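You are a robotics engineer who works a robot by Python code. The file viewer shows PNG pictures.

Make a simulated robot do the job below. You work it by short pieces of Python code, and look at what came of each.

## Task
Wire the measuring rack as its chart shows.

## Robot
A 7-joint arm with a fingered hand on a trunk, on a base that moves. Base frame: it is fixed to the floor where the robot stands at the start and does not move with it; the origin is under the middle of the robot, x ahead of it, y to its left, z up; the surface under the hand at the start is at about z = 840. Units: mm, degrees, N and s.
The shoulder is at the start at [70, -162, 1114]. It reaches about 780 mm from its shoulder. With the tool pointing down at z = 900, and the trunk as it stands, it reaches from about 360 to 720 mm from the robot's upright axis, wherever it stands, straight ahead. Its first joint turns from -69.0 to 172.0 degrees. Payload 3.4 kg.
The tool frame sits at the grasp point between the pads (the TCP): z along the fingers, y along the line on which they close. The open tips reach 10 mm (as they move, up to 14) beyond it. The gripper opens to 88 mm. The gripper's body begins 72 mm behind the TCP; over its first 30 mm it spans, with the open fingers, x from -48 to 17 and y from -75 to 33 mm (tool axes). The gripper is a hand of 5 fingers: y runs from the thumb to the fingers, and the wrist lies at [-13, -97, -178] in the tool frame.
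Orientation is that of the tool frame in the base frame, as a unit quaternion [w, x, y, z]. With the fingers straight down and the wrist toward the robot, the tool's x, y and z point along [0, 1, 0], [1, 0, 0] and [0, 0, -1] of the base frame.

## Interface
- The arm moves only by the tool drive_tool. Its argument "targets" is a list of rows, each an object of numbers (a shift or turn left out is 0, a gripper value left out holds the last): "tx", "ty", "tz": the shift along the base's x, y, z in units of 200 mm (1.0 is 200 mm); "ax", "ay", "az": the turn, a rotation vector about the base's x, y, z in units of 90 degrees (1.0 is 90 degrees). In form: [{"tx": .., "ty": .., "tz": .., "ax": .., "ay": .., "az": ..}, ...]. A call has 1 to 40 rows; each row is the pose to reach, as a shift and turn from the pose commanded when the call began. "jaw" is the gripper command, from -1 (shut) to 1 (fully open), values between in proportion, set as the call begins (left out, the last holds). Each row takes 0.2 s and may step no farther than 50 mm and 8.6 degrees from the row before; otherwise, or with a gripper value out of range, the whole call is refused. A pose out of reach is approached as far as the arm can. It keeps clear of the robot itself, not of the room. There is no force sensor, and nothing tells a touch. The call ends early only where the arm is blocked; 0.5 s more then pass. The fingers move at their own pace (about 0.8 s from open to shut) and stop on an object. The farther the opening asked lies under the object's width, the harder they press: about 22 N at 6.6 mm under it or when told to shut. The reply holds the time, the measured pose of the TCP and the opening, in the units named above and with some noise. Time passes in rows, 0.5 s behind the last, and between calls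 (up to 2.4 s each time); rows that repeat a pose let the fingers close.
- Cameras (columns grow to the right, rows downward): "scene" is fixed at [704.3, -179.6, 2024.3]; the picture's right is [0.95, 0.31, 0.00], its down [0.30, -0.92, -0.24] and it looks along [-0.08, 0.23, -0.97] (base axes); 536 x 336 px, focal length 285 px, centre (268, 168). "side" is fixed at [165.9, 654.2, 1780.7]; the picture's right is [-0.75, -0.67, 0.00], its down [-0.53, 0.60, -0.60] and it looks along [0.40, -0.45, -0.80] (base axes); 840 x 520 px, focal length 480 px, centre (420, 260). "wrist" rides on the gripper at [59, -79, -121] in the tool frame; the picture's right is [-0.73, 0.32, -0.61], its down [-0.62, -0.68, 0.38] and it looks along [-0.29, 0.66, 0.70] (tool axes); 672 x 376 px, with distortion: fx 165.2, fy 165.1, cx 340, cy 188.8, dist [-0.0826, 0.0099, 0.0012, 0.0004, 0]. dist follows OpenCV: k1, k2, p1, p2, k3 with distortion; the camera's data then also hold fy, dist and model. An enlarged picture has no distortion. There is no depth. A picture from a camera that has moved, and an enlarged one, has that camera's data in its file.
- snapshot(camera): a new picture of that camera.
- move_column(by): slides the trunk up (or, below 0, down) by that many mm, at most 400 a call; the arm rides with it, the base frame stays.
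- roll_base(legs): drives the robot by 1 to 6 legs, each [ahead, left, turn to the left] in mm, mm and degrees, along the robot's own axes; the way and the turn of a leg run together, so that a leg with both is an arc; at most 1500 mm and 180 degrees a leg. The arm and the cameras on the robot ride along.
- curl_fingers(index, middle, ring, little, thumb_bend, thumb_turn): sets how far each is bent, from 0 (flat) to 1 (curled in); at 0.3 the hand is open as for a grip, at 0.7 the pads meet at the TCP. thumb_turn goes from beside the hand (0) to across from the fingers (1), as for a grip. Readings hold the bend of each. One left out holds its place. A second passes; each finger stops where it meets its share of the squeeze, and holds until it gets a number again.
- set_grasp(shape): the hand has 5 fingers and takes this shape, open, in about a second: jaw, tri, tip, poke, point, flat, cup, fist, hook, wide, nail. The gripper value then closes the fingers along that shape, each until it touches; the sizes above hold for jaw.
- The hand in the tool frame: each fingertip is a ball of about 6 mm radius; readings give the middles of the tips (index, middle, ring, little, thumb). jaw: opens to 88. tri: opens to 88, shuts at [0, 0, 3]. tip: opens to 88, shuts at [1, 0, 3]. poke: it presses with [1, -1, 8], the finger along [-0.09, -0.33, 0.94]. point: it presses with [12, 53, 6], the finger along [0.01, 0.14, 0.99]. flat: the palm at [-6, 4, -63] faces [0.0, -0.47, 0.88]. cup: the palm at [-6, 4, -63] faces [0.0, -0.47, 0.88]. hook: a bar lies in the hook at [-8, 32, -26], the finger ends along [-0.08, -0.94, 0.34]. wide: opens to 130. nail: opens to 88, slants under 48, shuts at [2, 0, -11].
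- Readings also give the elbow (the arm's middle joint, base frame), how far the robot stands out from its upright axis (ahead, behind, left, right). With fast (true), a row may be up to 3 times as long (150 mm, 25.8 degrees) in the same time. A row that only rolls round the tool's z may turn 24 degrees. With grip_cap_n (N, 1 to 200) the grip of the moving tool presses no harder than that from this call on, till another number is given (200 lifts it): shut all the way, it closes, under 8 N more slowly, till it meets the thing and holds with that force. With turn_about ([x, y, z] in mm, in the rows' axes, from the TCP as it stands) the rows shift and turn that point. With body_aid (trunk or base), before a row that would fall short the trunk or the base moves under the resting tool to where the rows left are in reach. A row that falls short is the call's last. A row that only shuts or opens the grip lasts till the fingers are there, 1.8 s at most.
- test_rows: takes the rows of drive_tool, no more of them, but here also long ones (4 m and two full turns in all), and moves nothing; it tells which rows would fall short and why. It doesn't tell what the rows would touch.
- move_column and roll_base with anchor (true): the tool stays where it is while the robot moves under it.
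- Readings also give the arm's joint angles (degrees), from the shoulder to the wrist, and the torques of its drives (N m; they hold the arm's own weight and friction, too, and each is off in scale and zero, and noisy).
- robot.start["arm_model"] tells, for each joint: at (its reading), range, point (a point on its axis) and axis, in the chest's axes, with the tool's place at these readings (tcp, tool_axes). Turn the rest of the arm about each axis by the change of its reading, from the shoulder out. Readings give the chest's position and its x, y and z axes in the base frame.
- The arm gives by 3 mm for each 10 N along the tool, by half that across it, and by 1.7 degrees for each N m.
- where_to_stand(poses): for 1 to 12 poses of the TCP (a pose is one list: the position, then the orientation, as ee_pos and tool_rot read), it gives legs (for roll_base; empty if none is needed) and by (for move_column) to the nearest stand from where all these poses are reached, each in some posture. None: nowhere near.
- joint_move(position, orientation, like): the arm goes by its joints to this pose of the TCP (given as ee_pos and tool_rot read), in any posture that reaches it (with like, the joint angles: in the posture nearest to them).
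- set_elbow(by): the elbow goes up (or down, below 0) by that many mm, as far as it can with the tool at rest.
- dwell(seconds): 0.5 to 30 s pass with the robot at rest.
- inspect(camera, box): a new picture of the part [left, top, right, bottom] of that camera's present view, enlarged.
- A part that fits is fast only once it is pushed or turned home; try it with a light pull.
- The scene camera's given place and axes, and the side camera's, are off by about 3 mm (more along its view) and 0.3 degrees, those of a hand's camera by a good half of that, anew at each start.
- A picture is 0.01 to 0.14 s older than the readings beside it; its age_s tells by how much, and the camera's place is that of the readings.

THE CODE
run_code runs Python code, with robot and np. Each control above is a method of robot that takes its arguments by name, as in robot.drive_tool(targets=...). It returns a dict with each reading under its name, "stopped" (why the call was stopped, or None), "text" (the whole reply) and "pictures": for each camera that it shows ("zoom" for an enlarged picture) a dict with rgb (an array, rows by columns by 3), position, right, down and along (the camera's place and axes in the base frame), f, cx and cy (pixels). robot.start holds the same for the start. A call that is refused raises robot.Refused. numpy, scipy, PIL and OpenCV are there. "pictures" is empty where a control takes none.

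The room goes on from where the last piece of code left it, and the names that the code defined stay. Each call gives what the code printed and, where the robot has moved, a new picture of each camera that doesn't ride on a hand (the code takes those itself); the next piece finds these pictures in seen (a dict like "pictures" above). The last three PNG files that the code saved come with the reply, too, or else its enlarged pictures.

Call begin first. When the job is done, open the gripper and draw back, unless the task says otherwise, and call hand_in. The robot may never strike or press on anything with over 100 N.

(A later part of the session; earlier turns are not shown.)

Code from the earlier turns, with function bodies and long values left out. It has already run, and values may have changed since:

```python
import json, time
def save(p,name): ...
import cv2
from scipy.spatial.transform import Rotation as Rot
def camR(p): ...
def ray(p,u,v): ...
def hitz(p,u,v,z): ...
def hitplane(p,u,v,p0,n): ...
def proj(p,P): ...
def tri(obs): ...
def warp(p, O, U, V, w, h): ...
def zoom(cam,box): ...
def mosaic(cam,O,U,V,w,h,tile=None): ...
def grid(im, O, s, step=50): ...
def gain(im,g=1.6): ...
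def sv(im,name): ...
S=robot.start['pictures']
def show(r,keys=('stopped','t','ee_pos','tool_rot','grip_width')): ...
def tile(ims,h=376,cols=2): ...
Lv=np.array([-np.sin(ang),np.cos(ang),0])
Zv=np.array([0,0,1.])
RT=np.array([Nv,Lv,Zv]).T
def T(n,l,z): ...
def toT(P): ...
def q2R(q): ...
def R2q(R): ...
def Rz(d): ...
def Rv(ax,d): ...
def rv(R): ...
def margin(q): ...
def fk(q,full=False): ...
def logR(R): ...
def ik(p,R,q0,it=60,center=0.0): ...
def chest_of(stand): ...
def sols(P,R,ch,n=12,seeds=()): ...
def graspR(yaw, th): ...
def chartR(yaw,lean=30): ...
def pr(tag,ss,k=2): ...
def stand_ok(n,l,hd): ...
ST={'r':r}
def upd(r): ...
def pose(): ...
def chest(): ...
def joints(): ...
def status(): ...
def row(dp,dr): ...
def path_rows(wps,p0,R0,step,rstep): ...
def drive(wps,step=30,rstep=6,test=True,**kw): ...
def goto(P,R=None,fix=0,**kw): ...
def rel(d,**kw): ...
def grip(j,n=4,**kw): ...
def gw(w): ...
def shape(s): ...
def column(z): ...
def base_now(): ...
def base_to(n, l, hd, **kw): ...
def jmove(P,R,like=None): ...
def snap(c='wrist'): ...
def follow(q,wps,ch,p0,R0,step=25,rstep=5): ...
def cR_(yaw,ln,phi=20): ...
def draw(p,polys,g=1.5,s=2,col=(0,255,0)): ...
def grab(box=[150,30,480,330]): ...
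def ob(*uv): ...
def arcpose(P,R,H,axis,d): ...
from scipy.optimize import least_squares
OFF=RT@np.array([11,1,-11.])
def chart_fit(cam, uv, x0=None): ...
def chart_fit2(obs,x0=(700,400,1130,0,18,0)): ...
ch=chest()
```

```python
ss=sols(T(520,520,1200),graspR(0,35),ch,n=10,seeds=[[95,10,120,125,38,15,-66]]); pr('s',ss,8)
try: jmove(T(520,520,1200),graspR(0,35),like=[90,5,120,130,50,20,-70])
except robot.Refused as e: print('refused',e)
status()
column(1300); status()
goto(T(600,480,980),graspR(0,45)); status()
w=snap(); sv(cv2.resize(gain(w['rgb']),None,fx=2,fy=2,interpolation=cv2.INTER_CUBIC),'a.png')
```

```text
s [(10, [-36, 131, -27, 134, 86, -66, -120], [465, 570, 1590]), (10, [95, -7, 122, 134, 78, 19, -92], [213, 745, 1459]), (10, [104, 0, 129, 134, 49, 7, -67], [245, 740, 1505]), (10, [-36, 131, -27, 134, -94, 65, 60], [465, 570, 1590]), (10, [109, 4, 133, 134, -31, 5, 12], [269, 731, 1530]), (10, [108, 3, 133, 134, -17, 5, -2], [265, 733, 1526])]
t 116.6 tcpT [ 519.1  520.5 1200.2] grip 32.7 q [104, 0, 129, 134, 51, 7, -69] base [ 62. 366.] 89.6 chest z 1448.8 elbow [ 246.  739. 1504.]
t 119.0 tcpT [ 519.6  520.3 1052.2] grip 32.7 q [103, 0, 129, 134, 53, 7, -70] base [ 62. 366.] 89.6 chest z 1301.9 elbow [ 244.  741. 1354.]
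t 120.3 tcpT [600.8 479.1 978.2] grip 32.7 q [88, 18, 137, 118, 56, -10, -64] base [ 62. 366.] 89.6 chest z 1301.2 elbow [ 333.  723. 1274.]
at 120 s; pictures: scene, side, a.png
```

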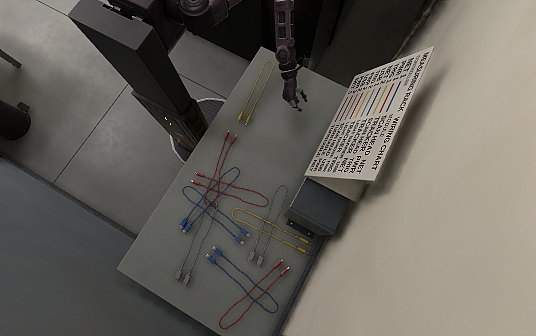

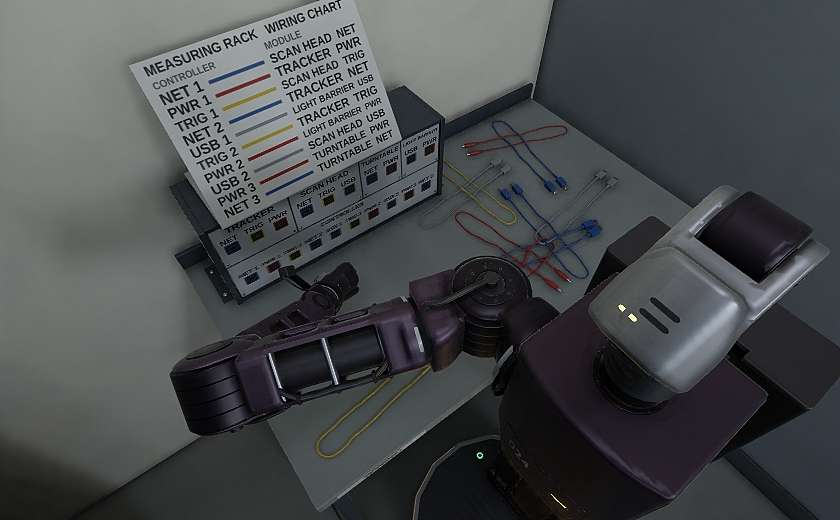

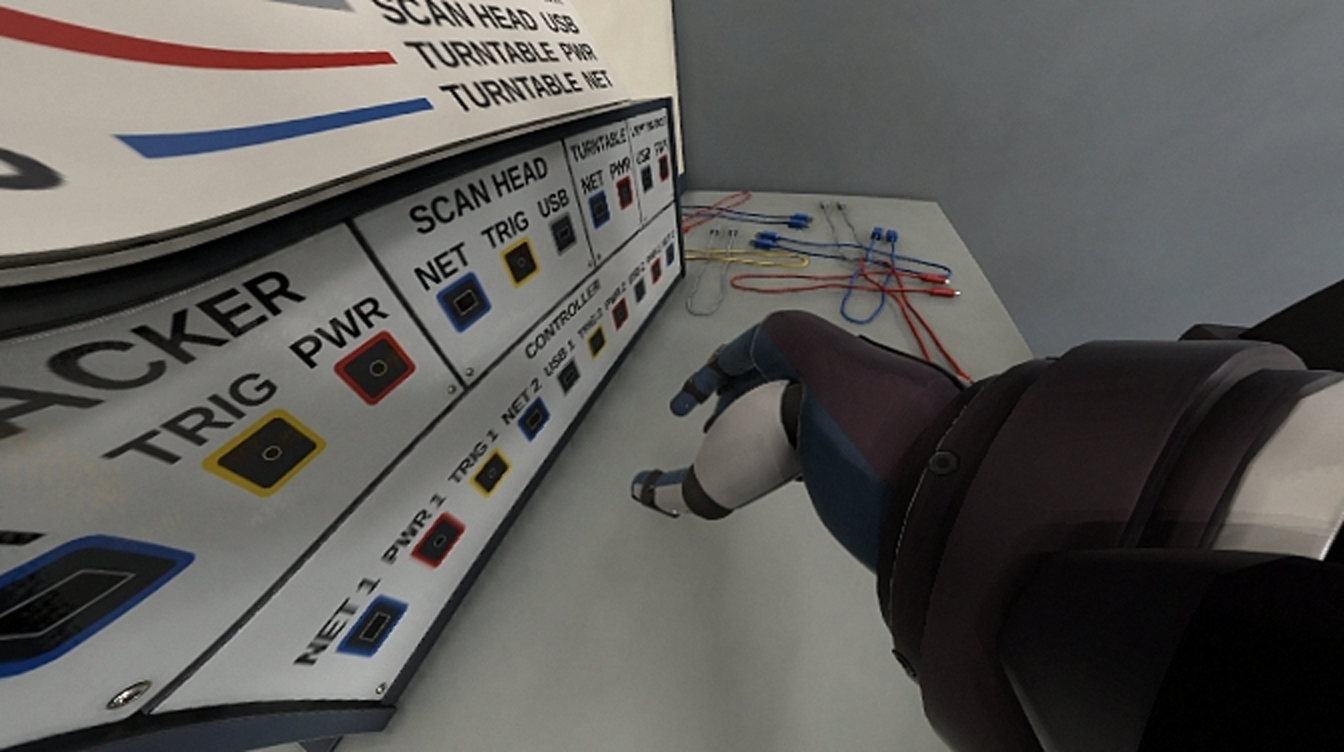

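```python
CAMP=np.array([59,-79,-121.])
w=snap();p,R=pose();CAMP=R.T@(w['position']-p);CAMR=R.T@camR(w).T;print(CAMP,CAMR)
WK={k:w[k] for k in ['f','fy','cx','cy','dist']}
def wcam():
    p,R=pose();C=R@CAMR
    return dict(position=p+R@CAMP,right=C[:,0],down=C[:,1],along=C[:,2],**WK)
SZ=dict(wrist=(672,376),side=(840,520),scene=(536,336))
def zoomat(cam,P,k=6):
    c=wcam() if cam=='wrist' else S[cam]
    u,v=proj(c,P if cam=='wrist' else np.asarray(P)-OFF);W,H=SZ[cam];a,b=W/k,H/k
    l=np.clip(u-a/2,0,W-a);t=np.clip(v-b/2,0,H-b)
    z=zoom(cam,[round(l),round(t),round(l+a),round(t+b)]);z['pose']=pose();z['q']=joints();z['cam']=cam
    return z
goto(T(650,470,900),graspR(25,60)); status()
w=snap(); sv(cv2.resize(gain(w['rgb']),None,fx=2,fy=2,interpolation=cv2.INTER_CUBIC),'a.png')
ims=[zoomat('wrist',T(750,l,z),6) for l,z in [(420,1005),(315,1005),(480,1005),(440,905)]]
print([i['f'] for i in ims])
sv(tile([gain(i['rgb'],1.8) for i in ims],h=378),'b.png')
```

```text
[  58.89035911  -78.83911614 -119.67668683] [[-0.72580103 -0.62430957 -0.2891068 ]
 [ 0.32268812 -0.68006985  0.65827814]
 [-0.60760229  0.38447381  0.69504548]]
t 122.3 tcpT [649.9 471.  901.1] grip 32.7 q [58, 19, 147, 102, 44, -39, -38] base [ 62. 366.] 89.6 chest z 1299.8 elbow [ 338.  668. 1128.]
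[824.5, 841.8, 816.0, 958.2]
at 122 s; pictures: scene, side, a.png, b.png
```

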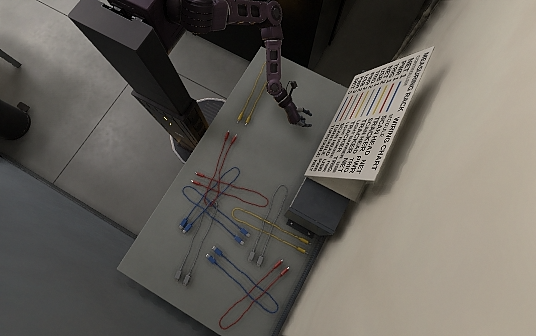

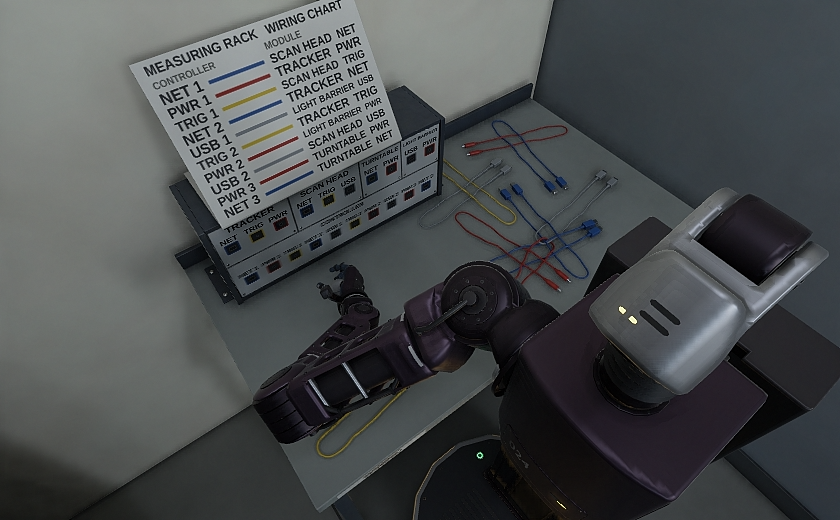

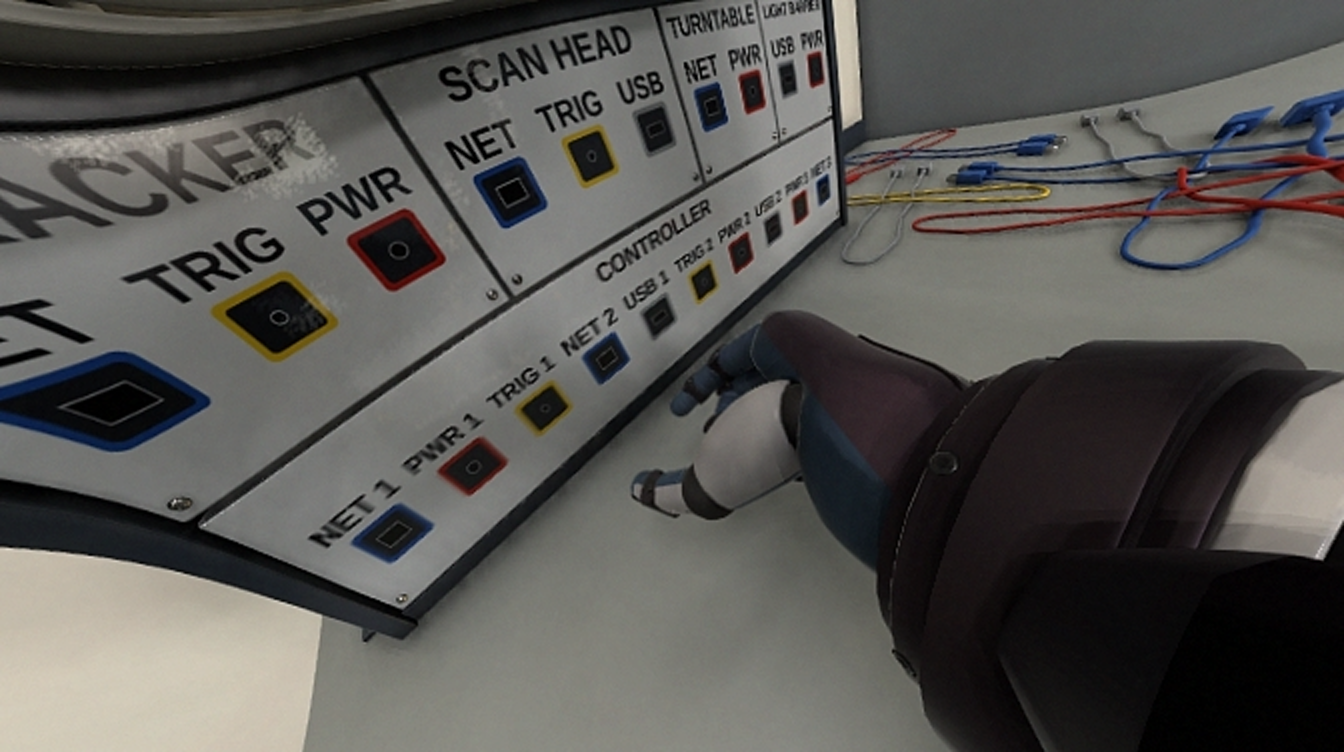

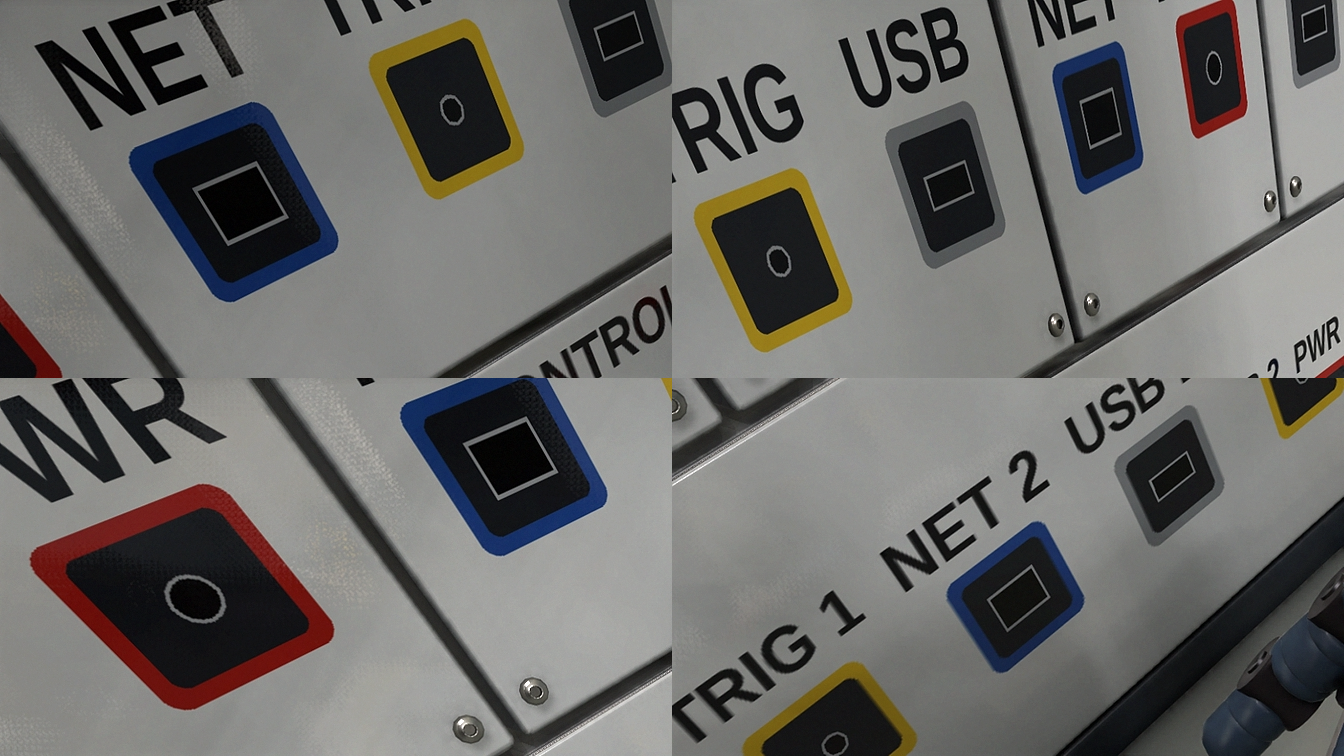

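```python
wA=w
goto(T(620,300,930),graspR(15,55)); status()
wB=snap()
for nm,(ua,va),(ub,vb) in [('a',(510/2,192/2),(0,0))]: pass
def faceim(p,n,l0=670,z0=1100,s=0.5,w=1240,h=540): return warp(p,T(n,l0,z0),-Lv*s,-Zv*s,w,h)
sv(np.vstack([gain(faceim(wA,751)),gain(faceim(wB,751))]),'a.png')
```

```text
t 124.0 tcpT [620.2 298.1 930.5] grip 32.7 q [33, 14, 142, 113, 18, -45, 11] base [ 62. 366.] 89.6 chest z 1300.1 elbow [ 316.  581. 1040.]
at 124 s; pictures: scene, side, a.png
```

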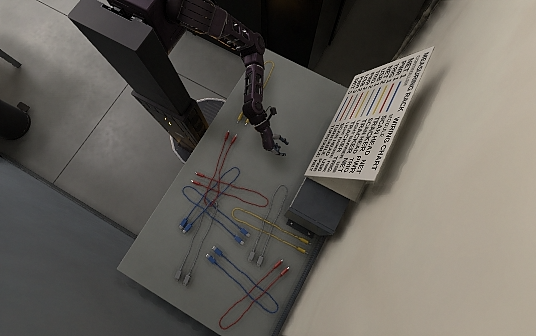

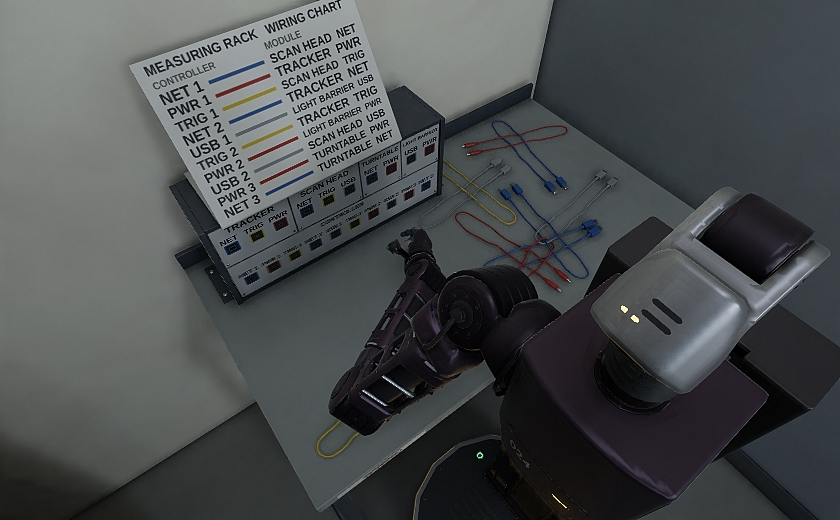

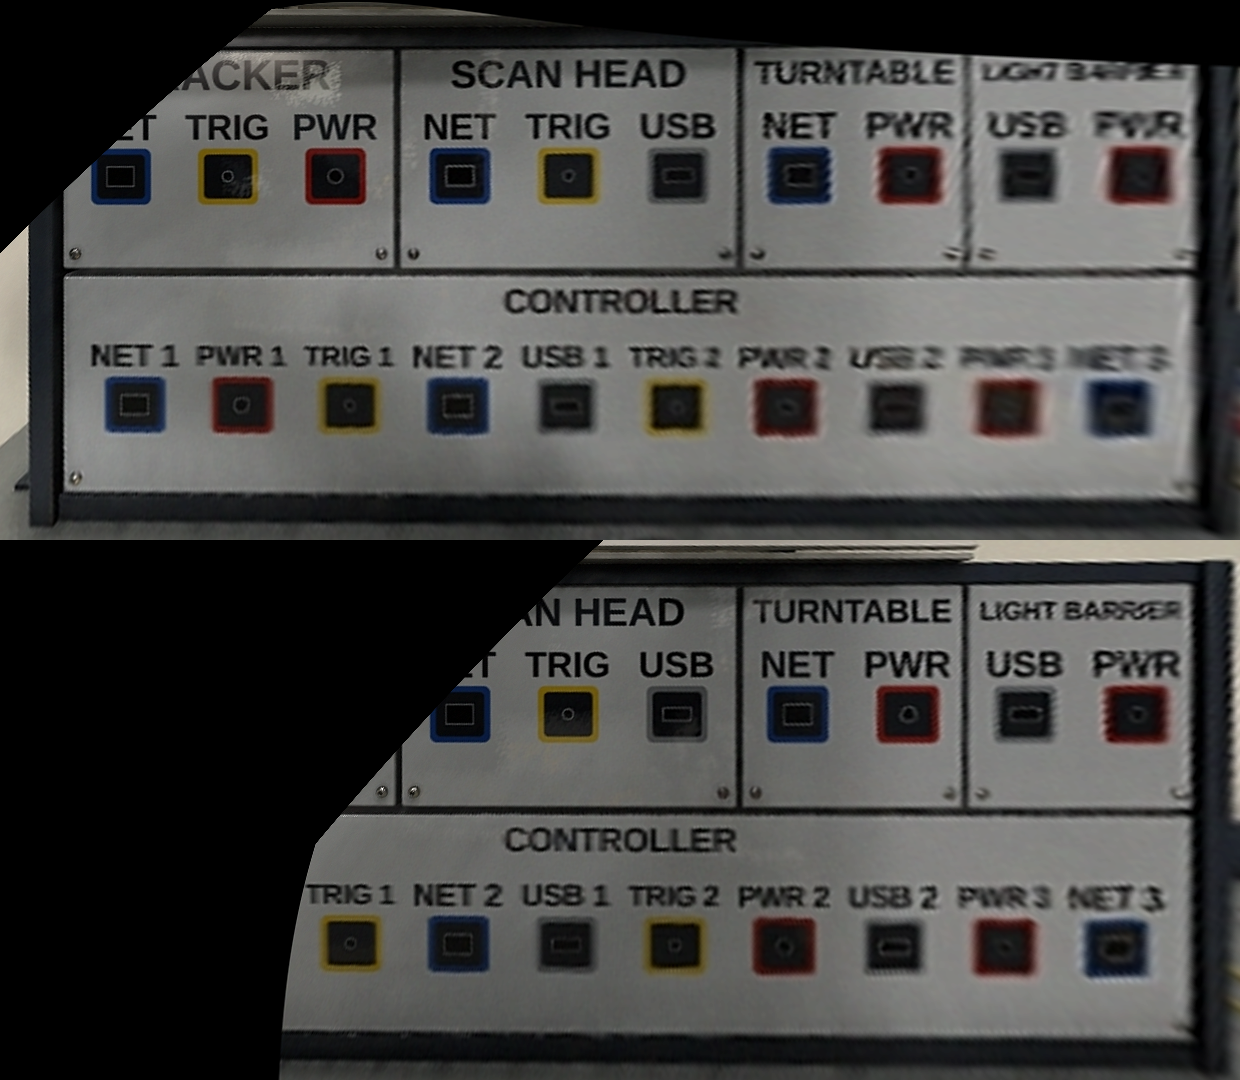

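```python
UP=['TR_NET','TR_TRIG','TR_PWR','SH_NET','SH_TRIG','SH_USB','TT_NET','TT_PWR','LB_USB','LB_PWR']
LO=['NET1','PWR1','TRIG1','NET2','USB1','TRIG2','PWR2','USB2','PWR3','NET3']
SK={}
for k,l in zip(UP,[609.5,556.5,502.5,440,386,331.5,271,216,157.5,101.5]): SK[k]=np.array([751,l,1012.5])
for k,l in zip(LO,[602.5,549,495,441,386.5,332.5,278,223,167.5,112.5]): SK[k]=np.array([751,l,898.])
from scipy import ndimage as ndi
def find_socket(p,C,s=0.2,half=24,dbg=False,srch=5):
    # C: expected centre (base frame). returns measured centre on the face plane, pixel, size
    C=np.array(C,float);n=int(half/s)
    H,W=p['rgb'].shape[:2]
    if (C-p['position'])@p['along']<30: return None
    cs=proj(p,np.array([C+a*Lv*17+b*Zv*17 for a in(-1,1) for b in(-1,1)]))
    if cs.min()<2 or cs[:,0].max()>W-3 or cs[:,1].max()>H-3: return None
    im=warp(p,C+Lv*half+Zv*half,-Lv*s,-Zv*s,2*n+1,2*n+1).astype(np.float32)
    Vv=np.log(ndi.gaussian_filter(im.max(2),1.0)+12)
    gx=ndi.sobel(Vv,1);gy=ndi.sobel(Vv,0)
    # coarse search with the inner square 24.6 x 22.6
    hw,hh=int(round(IW/2/s)),int(round(IH/2/s));m=int(srch/s);q=int(8/s)
    ax=ndi.uniform_filter1d(gx,2*q+1,0);ay=ndi.uniform_filter1d(gy,2*q+1,1)
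    ax=ndi.uniform_filter1d(ax,5,1);ay=ndi.uniform_filter1d(ay,5,0)
    sl=lambda d:slice(n-m+d,n+m+1+d)
    sc=ax[sl(0),sl(hw)]-ax[sl(0),sl(-hw)]+ay[sl(hh),sl(0)]-ay[sl(-hh),sl(0)]
    j,i=np.unravel_index(sc.argmax(),sc.shape);j+=n-m;i+=n-m
    Vl=ndi.gaussian_filter(im.max(2),1.0);gx=ndi.sobel(Vl,1);gy=ndi.sobel(Vl,0)
    def edge(G,c0,c1,sg):
        out=[]
        for a in range(c0-q,c0+q+1,5):
            pr_=sg*G[a-2:a+3,c1-8:c1+9].mean(0);k=pr_.argmax()
            w_=np.clip(pr_-0.5*pr_[k],0,None)
            if 1<k<15 and pr_[k]>8: out.append(c1-8+(w_*np.arange(17)).sum()/w_.sum())
        if len(out)<9: return None
        out=np.array(out);md=np.median(out)
        if np.median(np.abs(out-md))>1.3: return None
        return md
    e=[edge(gx,j,i-hw,-1),edge(gx,j,i+hw,1),edge(gy.T,i,j-hh,-1),edge(gy.T,i,j+hh,1)]
    if any(x is None for x in e): return None
    X=C-Lv*((e[0]+e[1])/2-n)*s-Zv*((e[2]+e[3])/2-n)*s
    sz=((e[1]-e[0])*s,(e[3]-e[2])*s)
    if abs(sz[0]-IW)>1.3 or abs(sz[1]-IH)>1.3: return None
    return X,proj(p,X),sz
IW,IH=24.0,22.0
z=zoomat('wrist',T(751,300,960),2.5)
for k in SK:
    f=find_socket(z,RT@SK[k])
    if f: print(k,toT(f[0]).round(2),np.round(f[2],2))
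sv(gain(warp(z,T(751,420,1050),-Lv*.25,-Zv*.25,1200,720)),'a.png')
```

```text
SH_USB [ 751.    331.75 1012.68] [24.51 22.43]
TT_NET [ 751.    271.32 1012.6 ] [24.66 22.49]
TT_PWR [ 751.    216.1  1012.56] [24.84 22.58]
TRIG2 [751.   332.78 896.58] [24.69 22.39]
PWR2 [751.   278.17 896.13] [24.76 22.49]
USB2 [751.   222.85 895.69] [25.22 22.55]
PWR3 [751.   167.51 895.19] [24.81 22.69]
NET3 [751.   111.85 894.81] [24.02 22.62]
at 124 s; pictures: a.png
```

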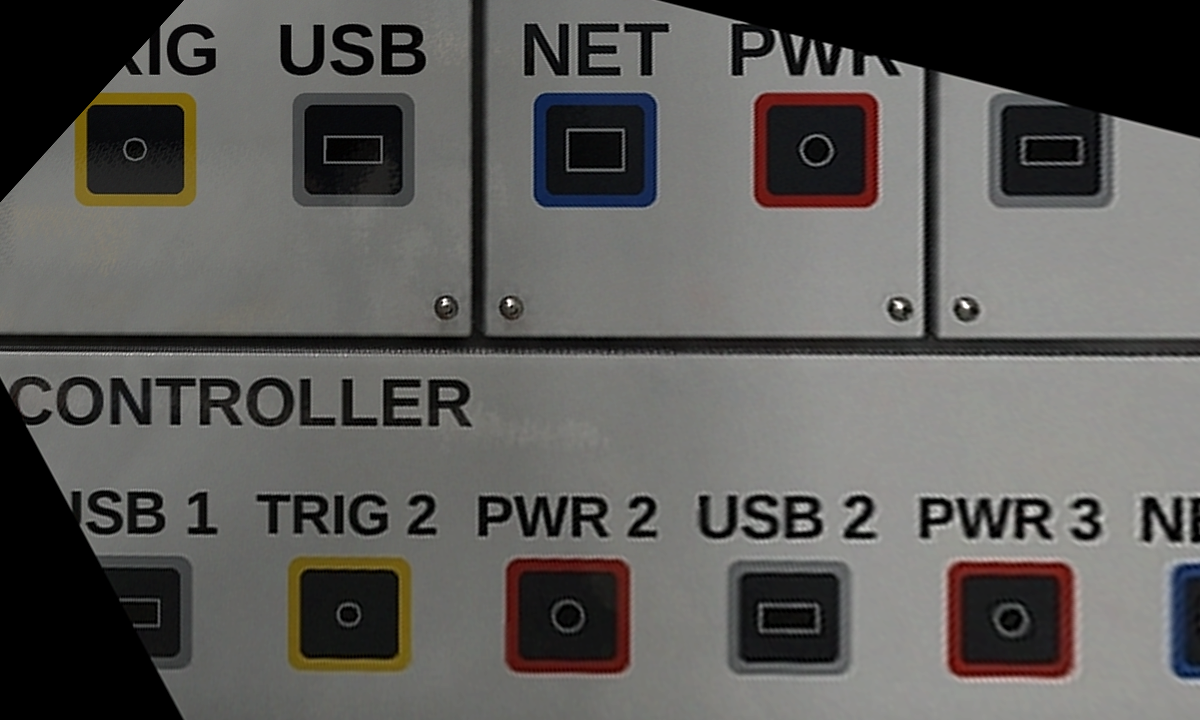

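```python
CAL=[]
def look(targets,k=3):
    c=wcam();obs=[]
    for P in targets:
        u,v=proj(c,P)
        if (P-c['position'])@c['along']<20 or not(30<u<420 and 10<v<366): continue
        z=zoomat('wrist',P,k)
        for nm in SK:
            f=find_socket(z,RT@SK[nm])
            if f: obs.append((nm,{a:z[a] for a in ['position','right','down','along','f','cx','cy']},f[1],f[0]))
    return obs
t0=time.time()
for (n,l,z,yaw,th) in [(620,300,930,15,55),(660,200,950,0,35),(690,150,1000,0,35),(640,180,920,25,50),(690,330,1010,0,35),(690,330,900,0,35),(620,420,1000,-15,40),(690,470,1010,0,35),(690,500,900,0,35),(640,560,930,20,55),(690,620,1010,0,35),(690,620,900,0,35),(600,600,980,10,45)]:
    try: goto(T(n,l,z),graspR(yaw,th))
    except RuntimeError as e: print('skip',(n,l,z)); continue
    status()
    o=look([T(751,l-20,1012),T(751,l-20,898),T(751,l-130,960)])
    CAL.append(dict(pose=pose(),q=joints(),obs=o,chest=chest())); print(len(o),sorted(set(a[0] for a in o)))
print(time.time()-t0)
```

```text
t 124.9 tcpT [619.8 301.5 929.7] grip 32.7 q [33, 13, 141, 113, 17, -44, 13] base [ 62. 366.] 89.6 chest z 1300.2 elbow [ 307.  578. 1038.]
20 ['LB_PWR', 'LB_USB', 'NET3', 'PWR2', 'PWR3', 'SH_USB', 'TRIG2', 'TT_NET', 'TT_PWR', 'USB2']
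t 127.0 tcpT [659.4 200.7 948.8] grip 32.7 q [30, 38, 141, 100, -32, -47, 28] base [ 62. 366.] 89.6 chest z 1299.9 elbow [ 424.  533. 1087.]
0 []
t 128.2 tcpT [ 690.8  149.7 1000.9] grip 32.7 q [22, 49, 144, 94, -36, -53, 27] base [ 62. 366.] 89.6 chest z 1299.9 elbow [ 465.  485. 1114.]
0 []
t 129.7 tcpT [639.6 179.3 918.9] grip 32.7 q [1, 14, 144, 94, 26, -54, 18] base [ 62. 366.] 89.6 chest z 1298.7 elbow [ 313.  420. 1004.]
7 ['LB_PWR', 'LB_USB', 'PWR3', 'TT_PWR', 'USB2']
t 131.8 tcpT [ 690.4  329.2 1011.8] grip 32.7 q [38, 26, 110, 108, -54, -60, 57] base [ 62. 366.] 89.6 chest z 1300.3 elbow [ 382.  592. 1085.]
0 []
t 133.7 tcpT [690.  331.4 901. ] grip 32.7 q [33, 21, 120, 92, -56, -44, 72] base [ 62. 366.] 89.6 chest z 1300.3 elbow [ 358.  571. 1056.]
0 []
t 135.9 tcpT [620.1 419.8 997.1] grip 32.7 q [55, 9, 106, 113, -85, -50, 93] base [ 62. 366.] 89.6 chest z 1299.0 elbow [ 299.  680. 1123.]
6 ['NET2', 'SH_NET', 'SH_TRIG', 'SH_USB']
t 137.1 tcpT [ 689.1  470.3 1009.8] grip 32.7 q [57, 16, 101, 102, -82, -51, 80] base [ 62. 366.] 89.6 chest z 1299.0 elbow [ 337.  673. 1138.]
2 ['NET2', 'TR_PWR']
t 139.1 tcpT [690.2 500.  901. ] grip 32.7 q [47, 14, 106, 83, -87, -47, 104] base [ 62. 366.] 89.6 chest z 1299.0 elbow [ 323.  645. 1092.]
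3 ['TRIG1', 'TR_PWR', 'USB1']
t 140.5 tcpT [640.6 560.2 930.6] grip 32.7 q [46, -7, 107, 103, -60, -20, 88] base [ 62. 366.] 89.6 chest z 1299.5 elbow [ 212.  651. 1075.]
22 ['NET1', 'NET2', 'PWR1', 'PWR2', 'SH_NET', 'SH_TRIG', 'SH_USB', 'TRIG1', 'TRIG2', 'TR_NET', 'TR_PWR', 'TR_TRIG', 'USB1']
t 142.1 tcpT [ 688.4  620.8 1009. ] grip 32.7 q [71, 13, 101, 80, -117, -52, 115] base [ 62. 366.] 89.6 chest z 1299.1 elbow [ 317.  715. 1200.]
5 ['TR_NET', 'TR_PWR', 'TR_TRIG']
t 143.5 tcpT [690.4 618.7 900.7] grip 32.7 q [56, 16, 105, 61, -115, -53, 132] base [ 62. 366.] 89.6 chest z 1300.0 elbow [ 334.  672. 1131.]
5 ['NET1', 'PWR1', 'TR_NET', 'TR_PWR', 'TR_TRIG']
t 145.5 tcpT [598.6 599.9 980.4] grip 32.7 q [73, -6, 116, 108, -107, -21, 109] base [ 62. 366.] 89.6 chest z 1298.5 elbow [ 210.  731. 1198.]
28 ['NET1', 'NET2', 'PWR1', 'SH_NET', 'SH_TRIG', 'SH_USB', 'TRIG1', 'TRIG2', 'TR_NET', 'TR_PWR', 'TR_TRIG', 'TT_NET', 'USB1']
46.67414999008179
at 146 s; pictures: scene, side, 266_zoom.png, 267_zoom.png, 268_zoom.png
```

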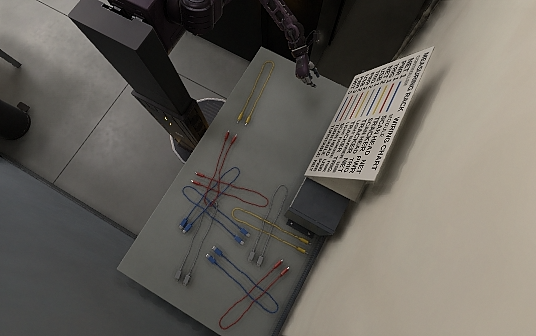

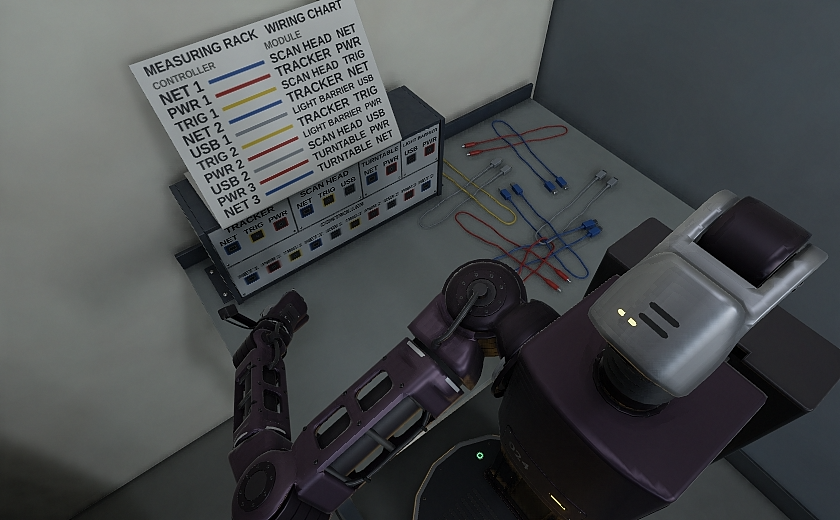

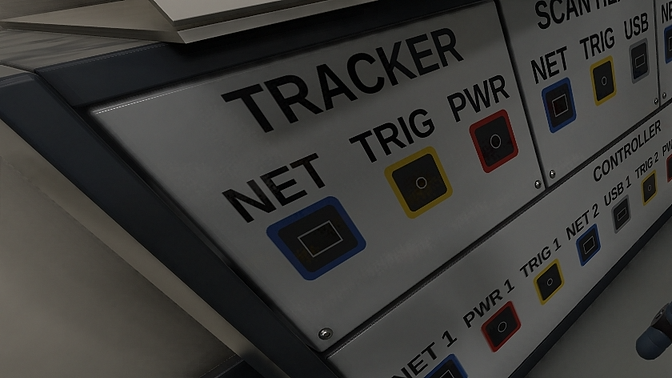

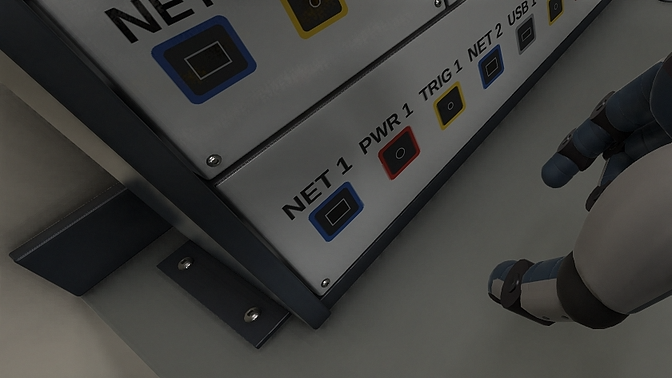

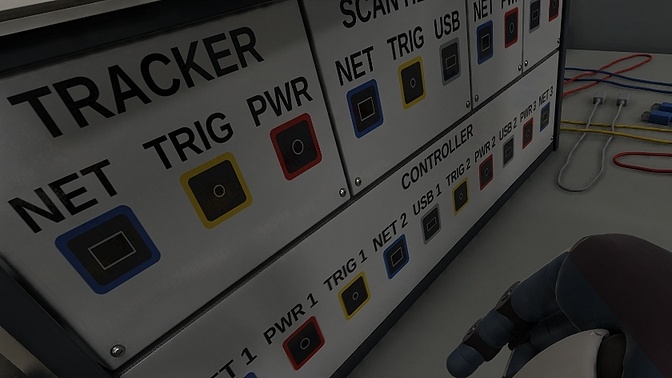

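```python
def nopic(): sv(np.zeros((8,8,3),np.uint8),'none.png')
def corr(c,dp,dr):
    # correction given in the camera's own axes (dp mm, dr deg)
    C=camR(c).T; Cn=C@Rot.from_rotvec(np.radians(dr)).as_matrix()
    o=dict(c);o.update(position=np.array(c['position'])+C@dp,right=Cn[:,0],down=Cn[:,1],along=Cn[:,2]);return o
names=UP+LO
def bundle(CAL,sp=0.4,sr=0.08):
    C=[c for c in CAL if len(c['obs'])>=2]
    def unpack(x):
        Q=Rz(x[23])@Rv([1,0,0],x[24])@Rv([0,1,0],x[25])
        P={k:RT@(np.array([x[22],366,955])+Q@np.array([0,x[i]-366,(x[20] if i<10 else x[21])-955])) for i,k in enumerate(names)}
        return P,x[26:32],x[32:].reshape(-1,6)
    def f(x):
        P,he,pv=unpack(x);r=[]
        for c,d in zip(C,pv):
            for nm,cam,uv,X in c['obs']:
                cc=corr(cam,he[:3]+d[:3],he[3:]+d[3:]); r.append((proj(cc,P[nm])-uv)/0.3)
        r.append(pv[:,:3].ravel()/sp);r.append(pv[:,3:].ravel()/sr);r.append(he[:3]/2.5);r.append(he[3:]/0.25);r.append(x[24:26]/0.2)
        return np.concatenate(r)
    x0=np.r_[[SK[k][1] for k in names],1012.5,898,751,0,0,0,np.zeros(6),np.zeros(6*len(C))]
    s=least_squares(f,x0,loss='soft_l1',f_scale=2)
    return s,unpack(s.x),C
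s,(P,he,pv),C=bundle(CAL)
n=sum(len(c['obs']) for c in C)
print('rms px',np.sqrt(np.mean(s.fun[:2*n]**2))*0.3)
print(s.x[:10].round(2),np.diff(s.x[:10]).round(2));print(s.x[10:20].round(2),np.diff(s.x[10:20]).round(2));print(s.x[20:26].round(2),'he',he.round(2));print(pv.round(2))
cov=np.linalg.inv(s.jac.T@s.jac);print('sd',np.sqrt(np.diag(cov))[20:32].round(2))
for c in C:
    cam=c['obs'][0][1];p,R=c['pose'];print((R.T@(cam['position']-p)).round(1),rv((R.T@camR(cam).T)@CAMR.T).round(2))
nopic()
```

```text
rms px 0.7866648918558042
[611.91 557.9  503.86 441.8  387.73 333.52 273.93 219.76 162.72 108.75] [-54.02 -54.03 -62.07 -54.06 -54.21 -59.6  -54.17 -57.04 -53.98]
[604.96 550.75 496.51 442.5  388.78 334.42 280.38 226.12 172.16 117.86] [-54.21 -54.24 -54.01 -53.73 -54.35 -54.04 -54.27 -53.95 -54.31]
[1015.06  899.72  747.08   -0.74    0.11   -0.26] he [ 0.12 -0.36 -3.28 -0.01  0.06  0.2 ]
[[ 0.28 -0.1   0.51 -0.04  0.02  0.05]
 [-0.13  0.21 -0.69  0.02 -0.03 -0.03]
 [ 0.14 -0.    0.21  0.03  0.02  0.01]
 [-0.31 -0.31 -0.64 -0.32  0.07 -0.  ]
 [-0.33  0.69  0.16  0.1   0.07  0.05]
 [ 0.11 -0.18  0.28 -0.02 -0.04  0.01]
 [-0.22  0.33 -0.12 -0.02 -0.03 -0.02]
 [ 0.36 -0.11  0.12  0.06 -0.05 -0.02]
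 [ 0.1  -0.41 -0.09  0.04 -0.02 -0.02]]
sd [1.57 1.55 0.69 0.07 0.06 0.12 0.85 1.66 0.97 0.09 0.1  0.09]
[  58.4  -78.9 -120.4] [ 0.06 -0.01 -0.11]
[  58.2  -78.2 -120.6] [ 0.15  0.03 -0.01]
[  59.8  -79.4 -120.4] [ 0.01 -0.03 -0.01]
[  60.3  -78.7 -120.6] [ 0.1  -0.07  0.  ]
[  59.4  -78.7 -119.7] [ 0.01 -0.09  0.01]
[  59.1  -79.4 -120.3] [ 0.08  0.03 -0.01]
[  60.5  -78.  -120. ] [-0.04  0.05  0.08]
[  60.5  -79.3 -119.8] [ 0.2  -0.13  0.15]
[  60.   -80.1 -118.5] [-0.02 -0.07 -0.  ]
at 146 s; pictures: none.png
```

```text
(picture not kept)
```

```python
i=0
for c in C:
    out=[]
    for nm,cam,uv,X in c['obs']:
        e=s.fun[i:i+2]*0.3;i+=2
        if np.linalg.norm(e)>0.6: out.append((nm,round(cam['f']),e.round(1).tolist()))
    print(len(c['obs']),out)
nopic()
```

```text
20 [('NET3', 414, [2.0, 7.4])]
7 []
6 []
2 [('NET2', 447, [0.7, 6.8])]
3 [('TRIG1', 451, [-0.9, 0.2]), ('USB1', 451, [2.1, -3.0])]
22 []
5 []
5 []
28 []
at 146 s; pictures: none.png
```

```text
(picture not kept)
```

```python
i=0
for c in C:
    keep=[]
    for o in c['obs']:
        e=s.fun[i:i+2]*0.3;i+=2
        if np.linalg.norm(e)<1.5: keep.append(o)
    c['obs']=keep
HE=he.copy()
for k in SK: SK[k]=toT(P[k])
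TEXV=[]
def look2(targets,k=3,keep=None):
    c=wcam();obs=[]
    for Pt in targets:
        u,v=proj(c,Pt)
        if (Pt-c['position'])@c['along']<20 or not(30<u<420 and 10<v<366): continue
        z=zoomat('wrist',Pt,k);zc=corr(z,HE[:3],HE[3:])
        if keep is not None: keep.append((len(CAL),z))
        for nm in SK:
            f=find_socket(zc,RT@SK[nm],srch=2.5)
            if f: obs.append((nm,{a:z[a] for a in ['position','right','down','along','f','cx','cy']},f[1],f[0]))
    return obs
for (n,l,z,yaw,th) in [(630,570,930,35,60),(630,450,930,35,60),(630,330,930,35,60),(630,210,930,35,60),(630,90,930,35,60),(690,200,1010,5,35),(690,220,900,5,35),(680,380,900,0,40)]:
    try: goto(T(n,l,z),graspR(yaw,th))
    except RuntimeError as e: print('skip',(n,l,z)); continue
    status()
    o=look2([T(747,l+50,1020),T(747,l+50,910),T(747,l-60,1020),T(747,l-60,910)],keep=TEXV)
    CAL.append(dict(pose=pose(),q=joints(),obs=o,chest=chest())); print(len(o),sorted(set(a[0] for a in o)))
nopic()
```

```text
t 147.6 tcpT [631.8 571.2 929.6] grip 32.7 q [71, 15, 146, 107, -136, 46, 130] base [ 62. 366.] 89.6 chest z 1300.0 elbow [ 322.  709. 1183.]
21 ['NET1', 'NET2', 'PWR1', 'PWR2', 'SH_NET', 'SH_TRIG', 'SH_USB', 'TRIG1', 'TRIG2', 'TR_NET', 'TR_PWR', 'TR_TRIG', 'USB1']
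t 149.2 tcpT [631.2 447.  930.4] grip 32.7 q [54, 19, 147, 113, -146, 58, 154] base [ 62. 366.] 89.6 chest z 1298.2 elbow [ 336.  656. 1110.]
24 ['NET1', 'NET2', 'PWR1', 'PWR2', 'PWR3', 'SH_NET', 'SH_TRIG', 'SH_USB', 'TRIG1', 'TRIG2', 'TR_PWR', 'TR_TRIG', 'TT_NET', 'TT_PWR', 'USB1', 'USB2']
would fall short: row 4 (row 4: joint 3, 7 at its end (1 is at the shoulder); short by 11.0 mm and 0.0 degrees; another posture of the arm reaches the last pose; with body_aid the robot looks for a place from which the rows are in reach)
fingertips at the last pose, as now bent (base frame): [[694.0, 187.0, 928.0], [644.0, 194.0, 943.0], [632.0, 191.0, 935.0], [623.0, 188.0, 929.0], [673.0, 230.0, 928.0]]
skip (630, 330, 930)
would fall short: row 4, 5, 6, 7, 8 (row 4: joint 3, 7 at its end (1 is at the shoulder); short by 15.0 mm and 0.0 degrees; the last pose is in reach with the trunk moved by -50.0 mm; with body_aid the robot looks for a place from which the rows are in reach)
fingertips at the last pose, as now bent (base frame): [[671.0, 69.0, 928.0], [621.0, 76.0, 943.0], [609.0, 73.0, 935.0], [600.0, 70.0, 929.0], [651.0, 112.0, 928.0]]
skip (630, 210, 930)
would fall short: row 4, 5, 6, 7, 8, 9, 10, 11, 12 (row 4: joint 3, 7 at its end (1 is at the shoulder); short by 16.0 mm and 0.0 degrees; another posture of the arm reaches the last pose; with body_aid the robot looks for a place from which the rows are in reach)
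fingertips at the last pose, as now bent (base frame): [[648.0, -48.0, 928.0], [599.0, -42.0, 943.0], [586.0, -44.0, 935.0], [577.0, -47.0, 929.0], [628.0, -6.0, 928.0]]
skip (630, 90, 930)
would fall short: row 3, 4, 5, 6, 7, 8, 9 (row 3: joint 3, 5 at its end (1 is at the shoulder); short by 7.0 mm and 1.0 degrees; another posture of the arm reaches the last pose; with body_aid the robot looks for a place from which the rows are in reach)
fingertips at the last pose, as now bent (base frame): [[716.0, 44.0, 1007.0], [686.0, 74.0, 1038.0], [672.0, 78.0, 1036.0], [661.0, 80.0, 1034.0], [719.0, 91.0, 1007.0]]
skip (690, 200, 1010)
would fall short: row 4, 5, 6, 7, 8 (row 4: joint 3, 5 at its end (1 is at the shoulder); short by 27.0 mm and 5.0 degrees; another posture of the arm reaches the last pose; with body_aid the robot looks for a place from which the rows are in reach)
fingertips at the last pose, as now bent (base frame): [[720.0, 64.0, 897.0], [690.0, 93.0, 928.0], [675.0, 98.0, 926.0], [665.0, 100.0, 924.0], [723.0, 111.0, 897.0]]
skip (690, 220, 900)
t 151.1 tcpT [679.5 381.9 899.9] grip 32.7 q [70, 41, 145, 95, -154, 10, 134] base [ 62. 366.] 89.6 chest z 1299.5 elbow [ 435.  637. 1199.]
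8 ['NET2', 'PWR2', 'SH_TRIG', 'SH_USB', 'TRIG2', 'TT_NET', 'TT_PWR', 'USB1']
at 151 s; pictures: scene, side, none.png
```

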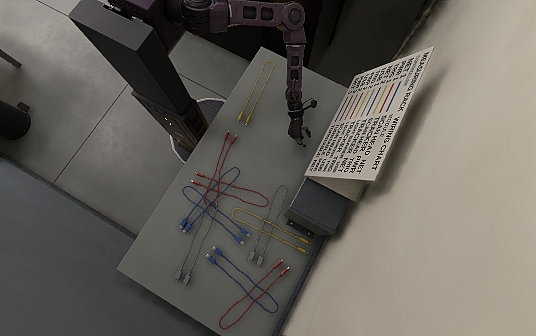

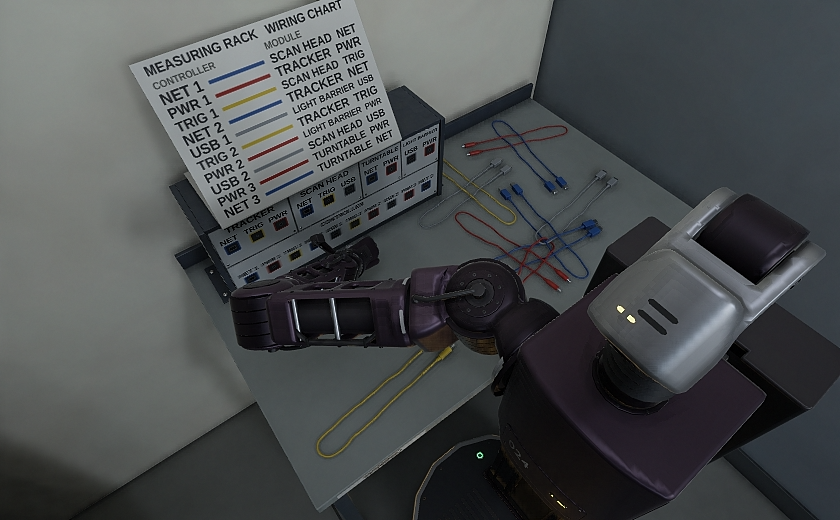

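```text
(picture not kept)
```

```python
HANDPTS=np.array([[0,0,9],[0,30,5],[0,-30,5],[-40,25,-35],[-48,33,-72],[17,33,-72],[17,-75,-85],[-48,-75,-100],[59,-79,-121],[80,-100,-150],[45,-100,-150],[80,-75,-140],[-13,-97,-178]],float)
def clearance(q,ch,extra=None):
    cp,cR=ch;p,R,pts,axs=fk(q,True)
    H=HANDPTS if extra is None else np.vstack([HANDPTS,extra])
    A=np.vstack([H@R.T+p,np.linspace(pts[3],pts[5],4),np.linspace(pts[1],pts[3],3)[1:]])
    rad=np.r_[np.zeros(len(H))+5,np.zeros(6)+50]
    A=toT(A@cR.T+cp)
    d_table=np.where(A[:,0]>230,A[:,2]-840,999)
    dl=np.maximum(np.maximum(70-A[:,1],A[:,1]-660),0)
    front=np.where(A[:,2]>1090,735+(A[:,2]-1090)*0.577,744)
    d_rack=np.hypot(np.maximum(front-A[:,0],0),dl)
    d_wall=np.minimum(950-A[:,0],A[:,1]+440)
    return float((np.minimum(np.minimum(d_table,d_rack),d_wall)-rad).min())
def jpath_clear(q0,q1,ch): return min(clearance(q0+(q1-q0)*t,ch) for t in np.linspace(0,1,25))
def choose(P,R,future=(),n=24,minel=1060,show_=3,seeds=()):
    ch=chest();q0=joints();out=[]
    for m,q,el in sols(P,R,ch,n=n,seeds=[q0]+list(seeds)):
        if el[2]<minel: continue
        mm,qs=follow(q,list(future),ch,P,R) if len(future) else (m,[q])
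        mm=min(mm,m)
        if mm<0: continue
        cl=min(clearance(x,ch) for x in [q]) 
        out.append((min(mm,28)-0.02*np.abs(q-q0).max(),mm,q,jpath_clear(q0,q,ch),el))
    out.sort(key=lambda o:-o[0])
    for o in out[:show_]: print('  cand margin',round(o[1]),o[2].round().astype(int).tolist(),'path clear',round(o[3]),'elbow',toT(o[4]).round())
    return out
def jgo(P,R,future=(),need=25,**kw):
    out=[o for o in choose(P,R,future,**kw) if o[3]>need]
    for o in out[:4]:
        try: jmove(P,R,like=o[2]); return True
        except robot.Refused as e: print('refused',str(e)[:200])
    raise RuntimeError('no joint move')
goto(T(590,380,1000),graspR(0,40))
jgo(T(600,330,980),graspR(20,50),[(T(630,330,930),graspR(25,58)),(T(630,90,930),graspR(25,58))]); status()
for (n,l,z,yaw,th) in [(630,330,930,25,58),(630,210,930,25,58),(630,90,930,25,58),(690,200,1010,5,35),(690,220,900,5,35)]:
    try: goto(T(n,l,z),graspR(yaw,th))
    except RuntimeError as e: print('skip',(n,l,z)); continue
    status()
    o=look2([T(747,l+50,1020),T(747,l+50,910),T(747,l-60,1020),T(747,l-60,910)],keep=TEXV)
    CAL.append(dict(pose=pose(),q=joints(),obs=o,chest=chest())); print(len(o),sorted(set(a[0] for a in o)))
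nopic()
```

```text
cand margin 2 [-35, -11, 71, 123, 162, 64, -58] path clear 90 elbow [ 191.  267. 1064.]
t 159.9 tcpT [599.2 329.4 980.1] grip 32.7 q [-54, -1, 54, 124, 162, 72, -32] base [ 62. 366.] 89.6 chest z 1322.7 elbow [ 239.  193. 1131.]
t 160.8 tcpT [630.1 330.  929.5] grip 32.7 q [-51, 1, 49, 106, 147, 54, -17] base [ 62. 366.] 89.6 chest z 1324.0 elbow [ 251.  209. 1113.]
21 ['LB_PWR', 'LB_USB', 'NET2', 'NET3', 'PWR2', 'PWR3', 'SH_TRIG', 'SH_USB', 'TRIG2', 'TT_NET', 'TT_PWR', 'USB1', 'USB2']
t 162.3 tcpT [630.2 210.3 928.7] grip 32.7 q [-62, -1, 52, 94, 144, 36, -1] base [ 62. 366.] 89.6 chest z 1324.1 elbow [ 238.  168. 1164.]
15 ['LB_PWR', 'LB_USB', 'NET3', 'PWR2', 'PWR3', 'TRIG2', 'TT_NET', 'TT_PWR', 'USB2']
t 163.8 tcpT [629.7  88.  929.9] grip 32.7 q [-62, -2, 63, 70, 114, 11, 28] base [ 62. 366.] 89.6 chest z 1323.3 elbow [ 237.  166. 1167.]
7 ['LB_PWR', 'LB_USB', 'NET3', 'PWR3']
would fall short: row 2, 3, 4, 5, 6 (row 2: joint 1, 5 at its end (1 is at the shoulder); short by 13.0 mm and 3.0 degrees; another posture of the arm reaches the last pose; with body_aid the robot looks for a place from which the rows are in reach)
fingertips at the last pose, as now bent (base frame): [[717.0, 44.0, 1009.0], [687.0, 74.0, 1040.0], [673.0, 78.0, 1038.0], [662.0, 80.0, 1036.0], [721.0, 91.0, 1009.0]]
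skip (690, 200, 1010)
would fall short: row 3, 4, 5, 6 (row 3: joint 1, 5 at its end (1 is at the shoulder); short by 12.0 mm and 3.0 degrees; another posture of the arm reaches the last pose; with body_aid the robot looks for a place from which the rows are in reach)
fingertips at the last pose, as now bent (base frame): [[721.0, 64.0, 899.0], [691.0, 93.0, 930.0], [677.0, 98.0, 928.0], [666.0, 100.0, 926.0], [725.0, 111.0, 899.0]]
skip (690, 220, 900)
at 164 s; pictures: scene, side, none.png
```

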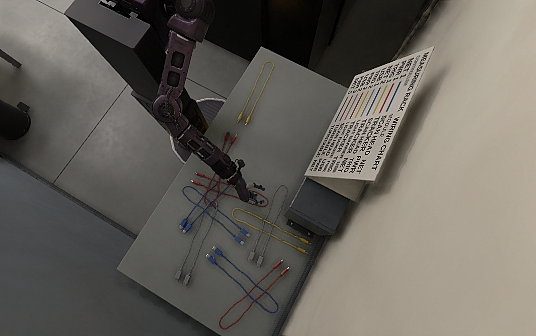

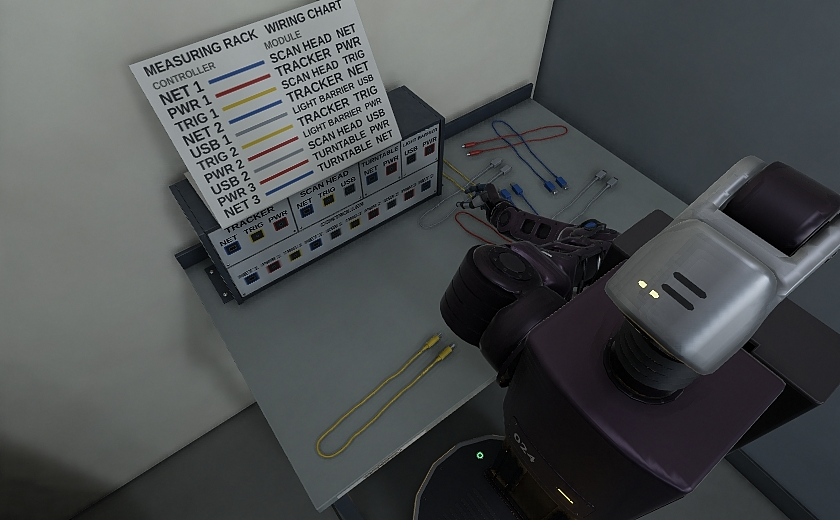

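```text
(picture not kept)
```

```python
GRP=[(0,0),(0,1),(0,2),(1,0),(1,1),(1,2),(2,0),(2,1),(3,0),(3,1)]+[(4,i) for i in range(10)]
def bundle2(CAL,sp=0.4,sr=0.08):
    C=[(i,c) for i,c in enumerate(CAL) if len(c['obs'])>=2]
    def unpack(x):
        Q=Rz(x[8])@Rv([1,0,0],x[9])@Rv([0,1,0],x[10])
        L={k:np.array([0,x[g]-x[11]*j-366,(x[5] if g<4 else x[6])-955]) for k,(g,j) in zip(names,GRP)}
        P={k:RT@(np.array([x[7],366,955])+Q@L[k]) for k in names}
        return P,x[12:18],x[18:].reshape(-1,6),L,Q
    def f(x):
        P,he,pv,_,_=unpack(x);r=[]
        for (_,c),d in zip(C,pv):
            for nm,cam,uv,X in c['obs']:
                cc=corr(cam,he[:3]+d[:3],he[3:]+d[3:]); r.append((proj(cc,P[nm])-uv)/0.2)
        r.append(pv[:,:3].ravel()/sp);r.append(pv[:,3:].ravel()/sr);r.append(he[:3]/2.5);r.append(he[3:]/0.25);r.append(x[9:11]/0.2);r.append([(x[11]-54)/0.01])
        return np.concatenate(r)
    x0=np.r_[612,442,274,163,605,1015,900,747,-0.7,0,0,54,HE,np.zeros(6*len(C))]
    s=least_squares(f,x0,loss='cauchy',f_scale=2)
    return s,unpack(s.x),C
s,(P,he,pv,LL,Q),C=bundle2(CAL)
n=sum(len(c['obs']) for _,c in C);e=s.fun[:2*n].reshape(-1,2)*0.2
print('median px',np.median(np.linalg.norm(e,axis=1)),'outl',(np.linalg.norm(e,axis=1)>1).sum(),n)
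print(s.x[:12].round(2),'he',he.round(2));print(pv.round(2))
cov=np.linalg.inv(s.jac.T@s.jac);print('sd',np.sqrt(np.diag(cov))[:18].round(2))
nopic()
```

```text
median px 0.08906542520001556 outl 0 190
[ 611.45  441.48  273.99  162.97  604.5  1014.28  899.24  747.92   -0.67   -0.02   -0.1    54.  ] he [-0.33  0.01 -1.97  0.06 -0.02  0.05]
[[ 0.19 -0.27  0.48 -0.03  0.04  0.05]
 [-0.26 -0.01 -1.01  0.07 -0.03 -0.01]
 [-0.05 -0.16 -0.07  0.   -0.02 -0.  ]
 [-0.27  0.29  0.18 -0.04 -0.05  0.01]
 [ 0.54 -0.25  0.51 -0.05  0.05  0.02]
 [-0.19  0.46 -0.3  -0.03 -0.01  0.  ]
 [ 0.37 -0.03  0.3   0.1   0.04 -0.04]
 [ 0.25 -0.45  0.06  0.04  0.06 -0.02]
 [-0.27  0.25  0.03  0.03 -0.04 -0.05]
 [ 0.05 -0.86  0.07  0.07  0.03  0.09]
 [-0.29  0.05 -1.44 -0.02 -0.01 -0.04]
 [-0.14 -0.03 -0.36 -0.01 -0.05  0.06]
 [ 0.07  0.54  0.32 -0.08 -0.02  0.02]
 [ 0.13  0.2  -0.3  -0.01  0.02 -0.08]]
sd [0.94 0.94 0.94 0.94 0.94 1.51 1.51 0.48 0.05 0.04 0.08 0.01 0.49 1.64 0.65 0.06 0.07 0.06]
at 164 s; pictures: none.png
```

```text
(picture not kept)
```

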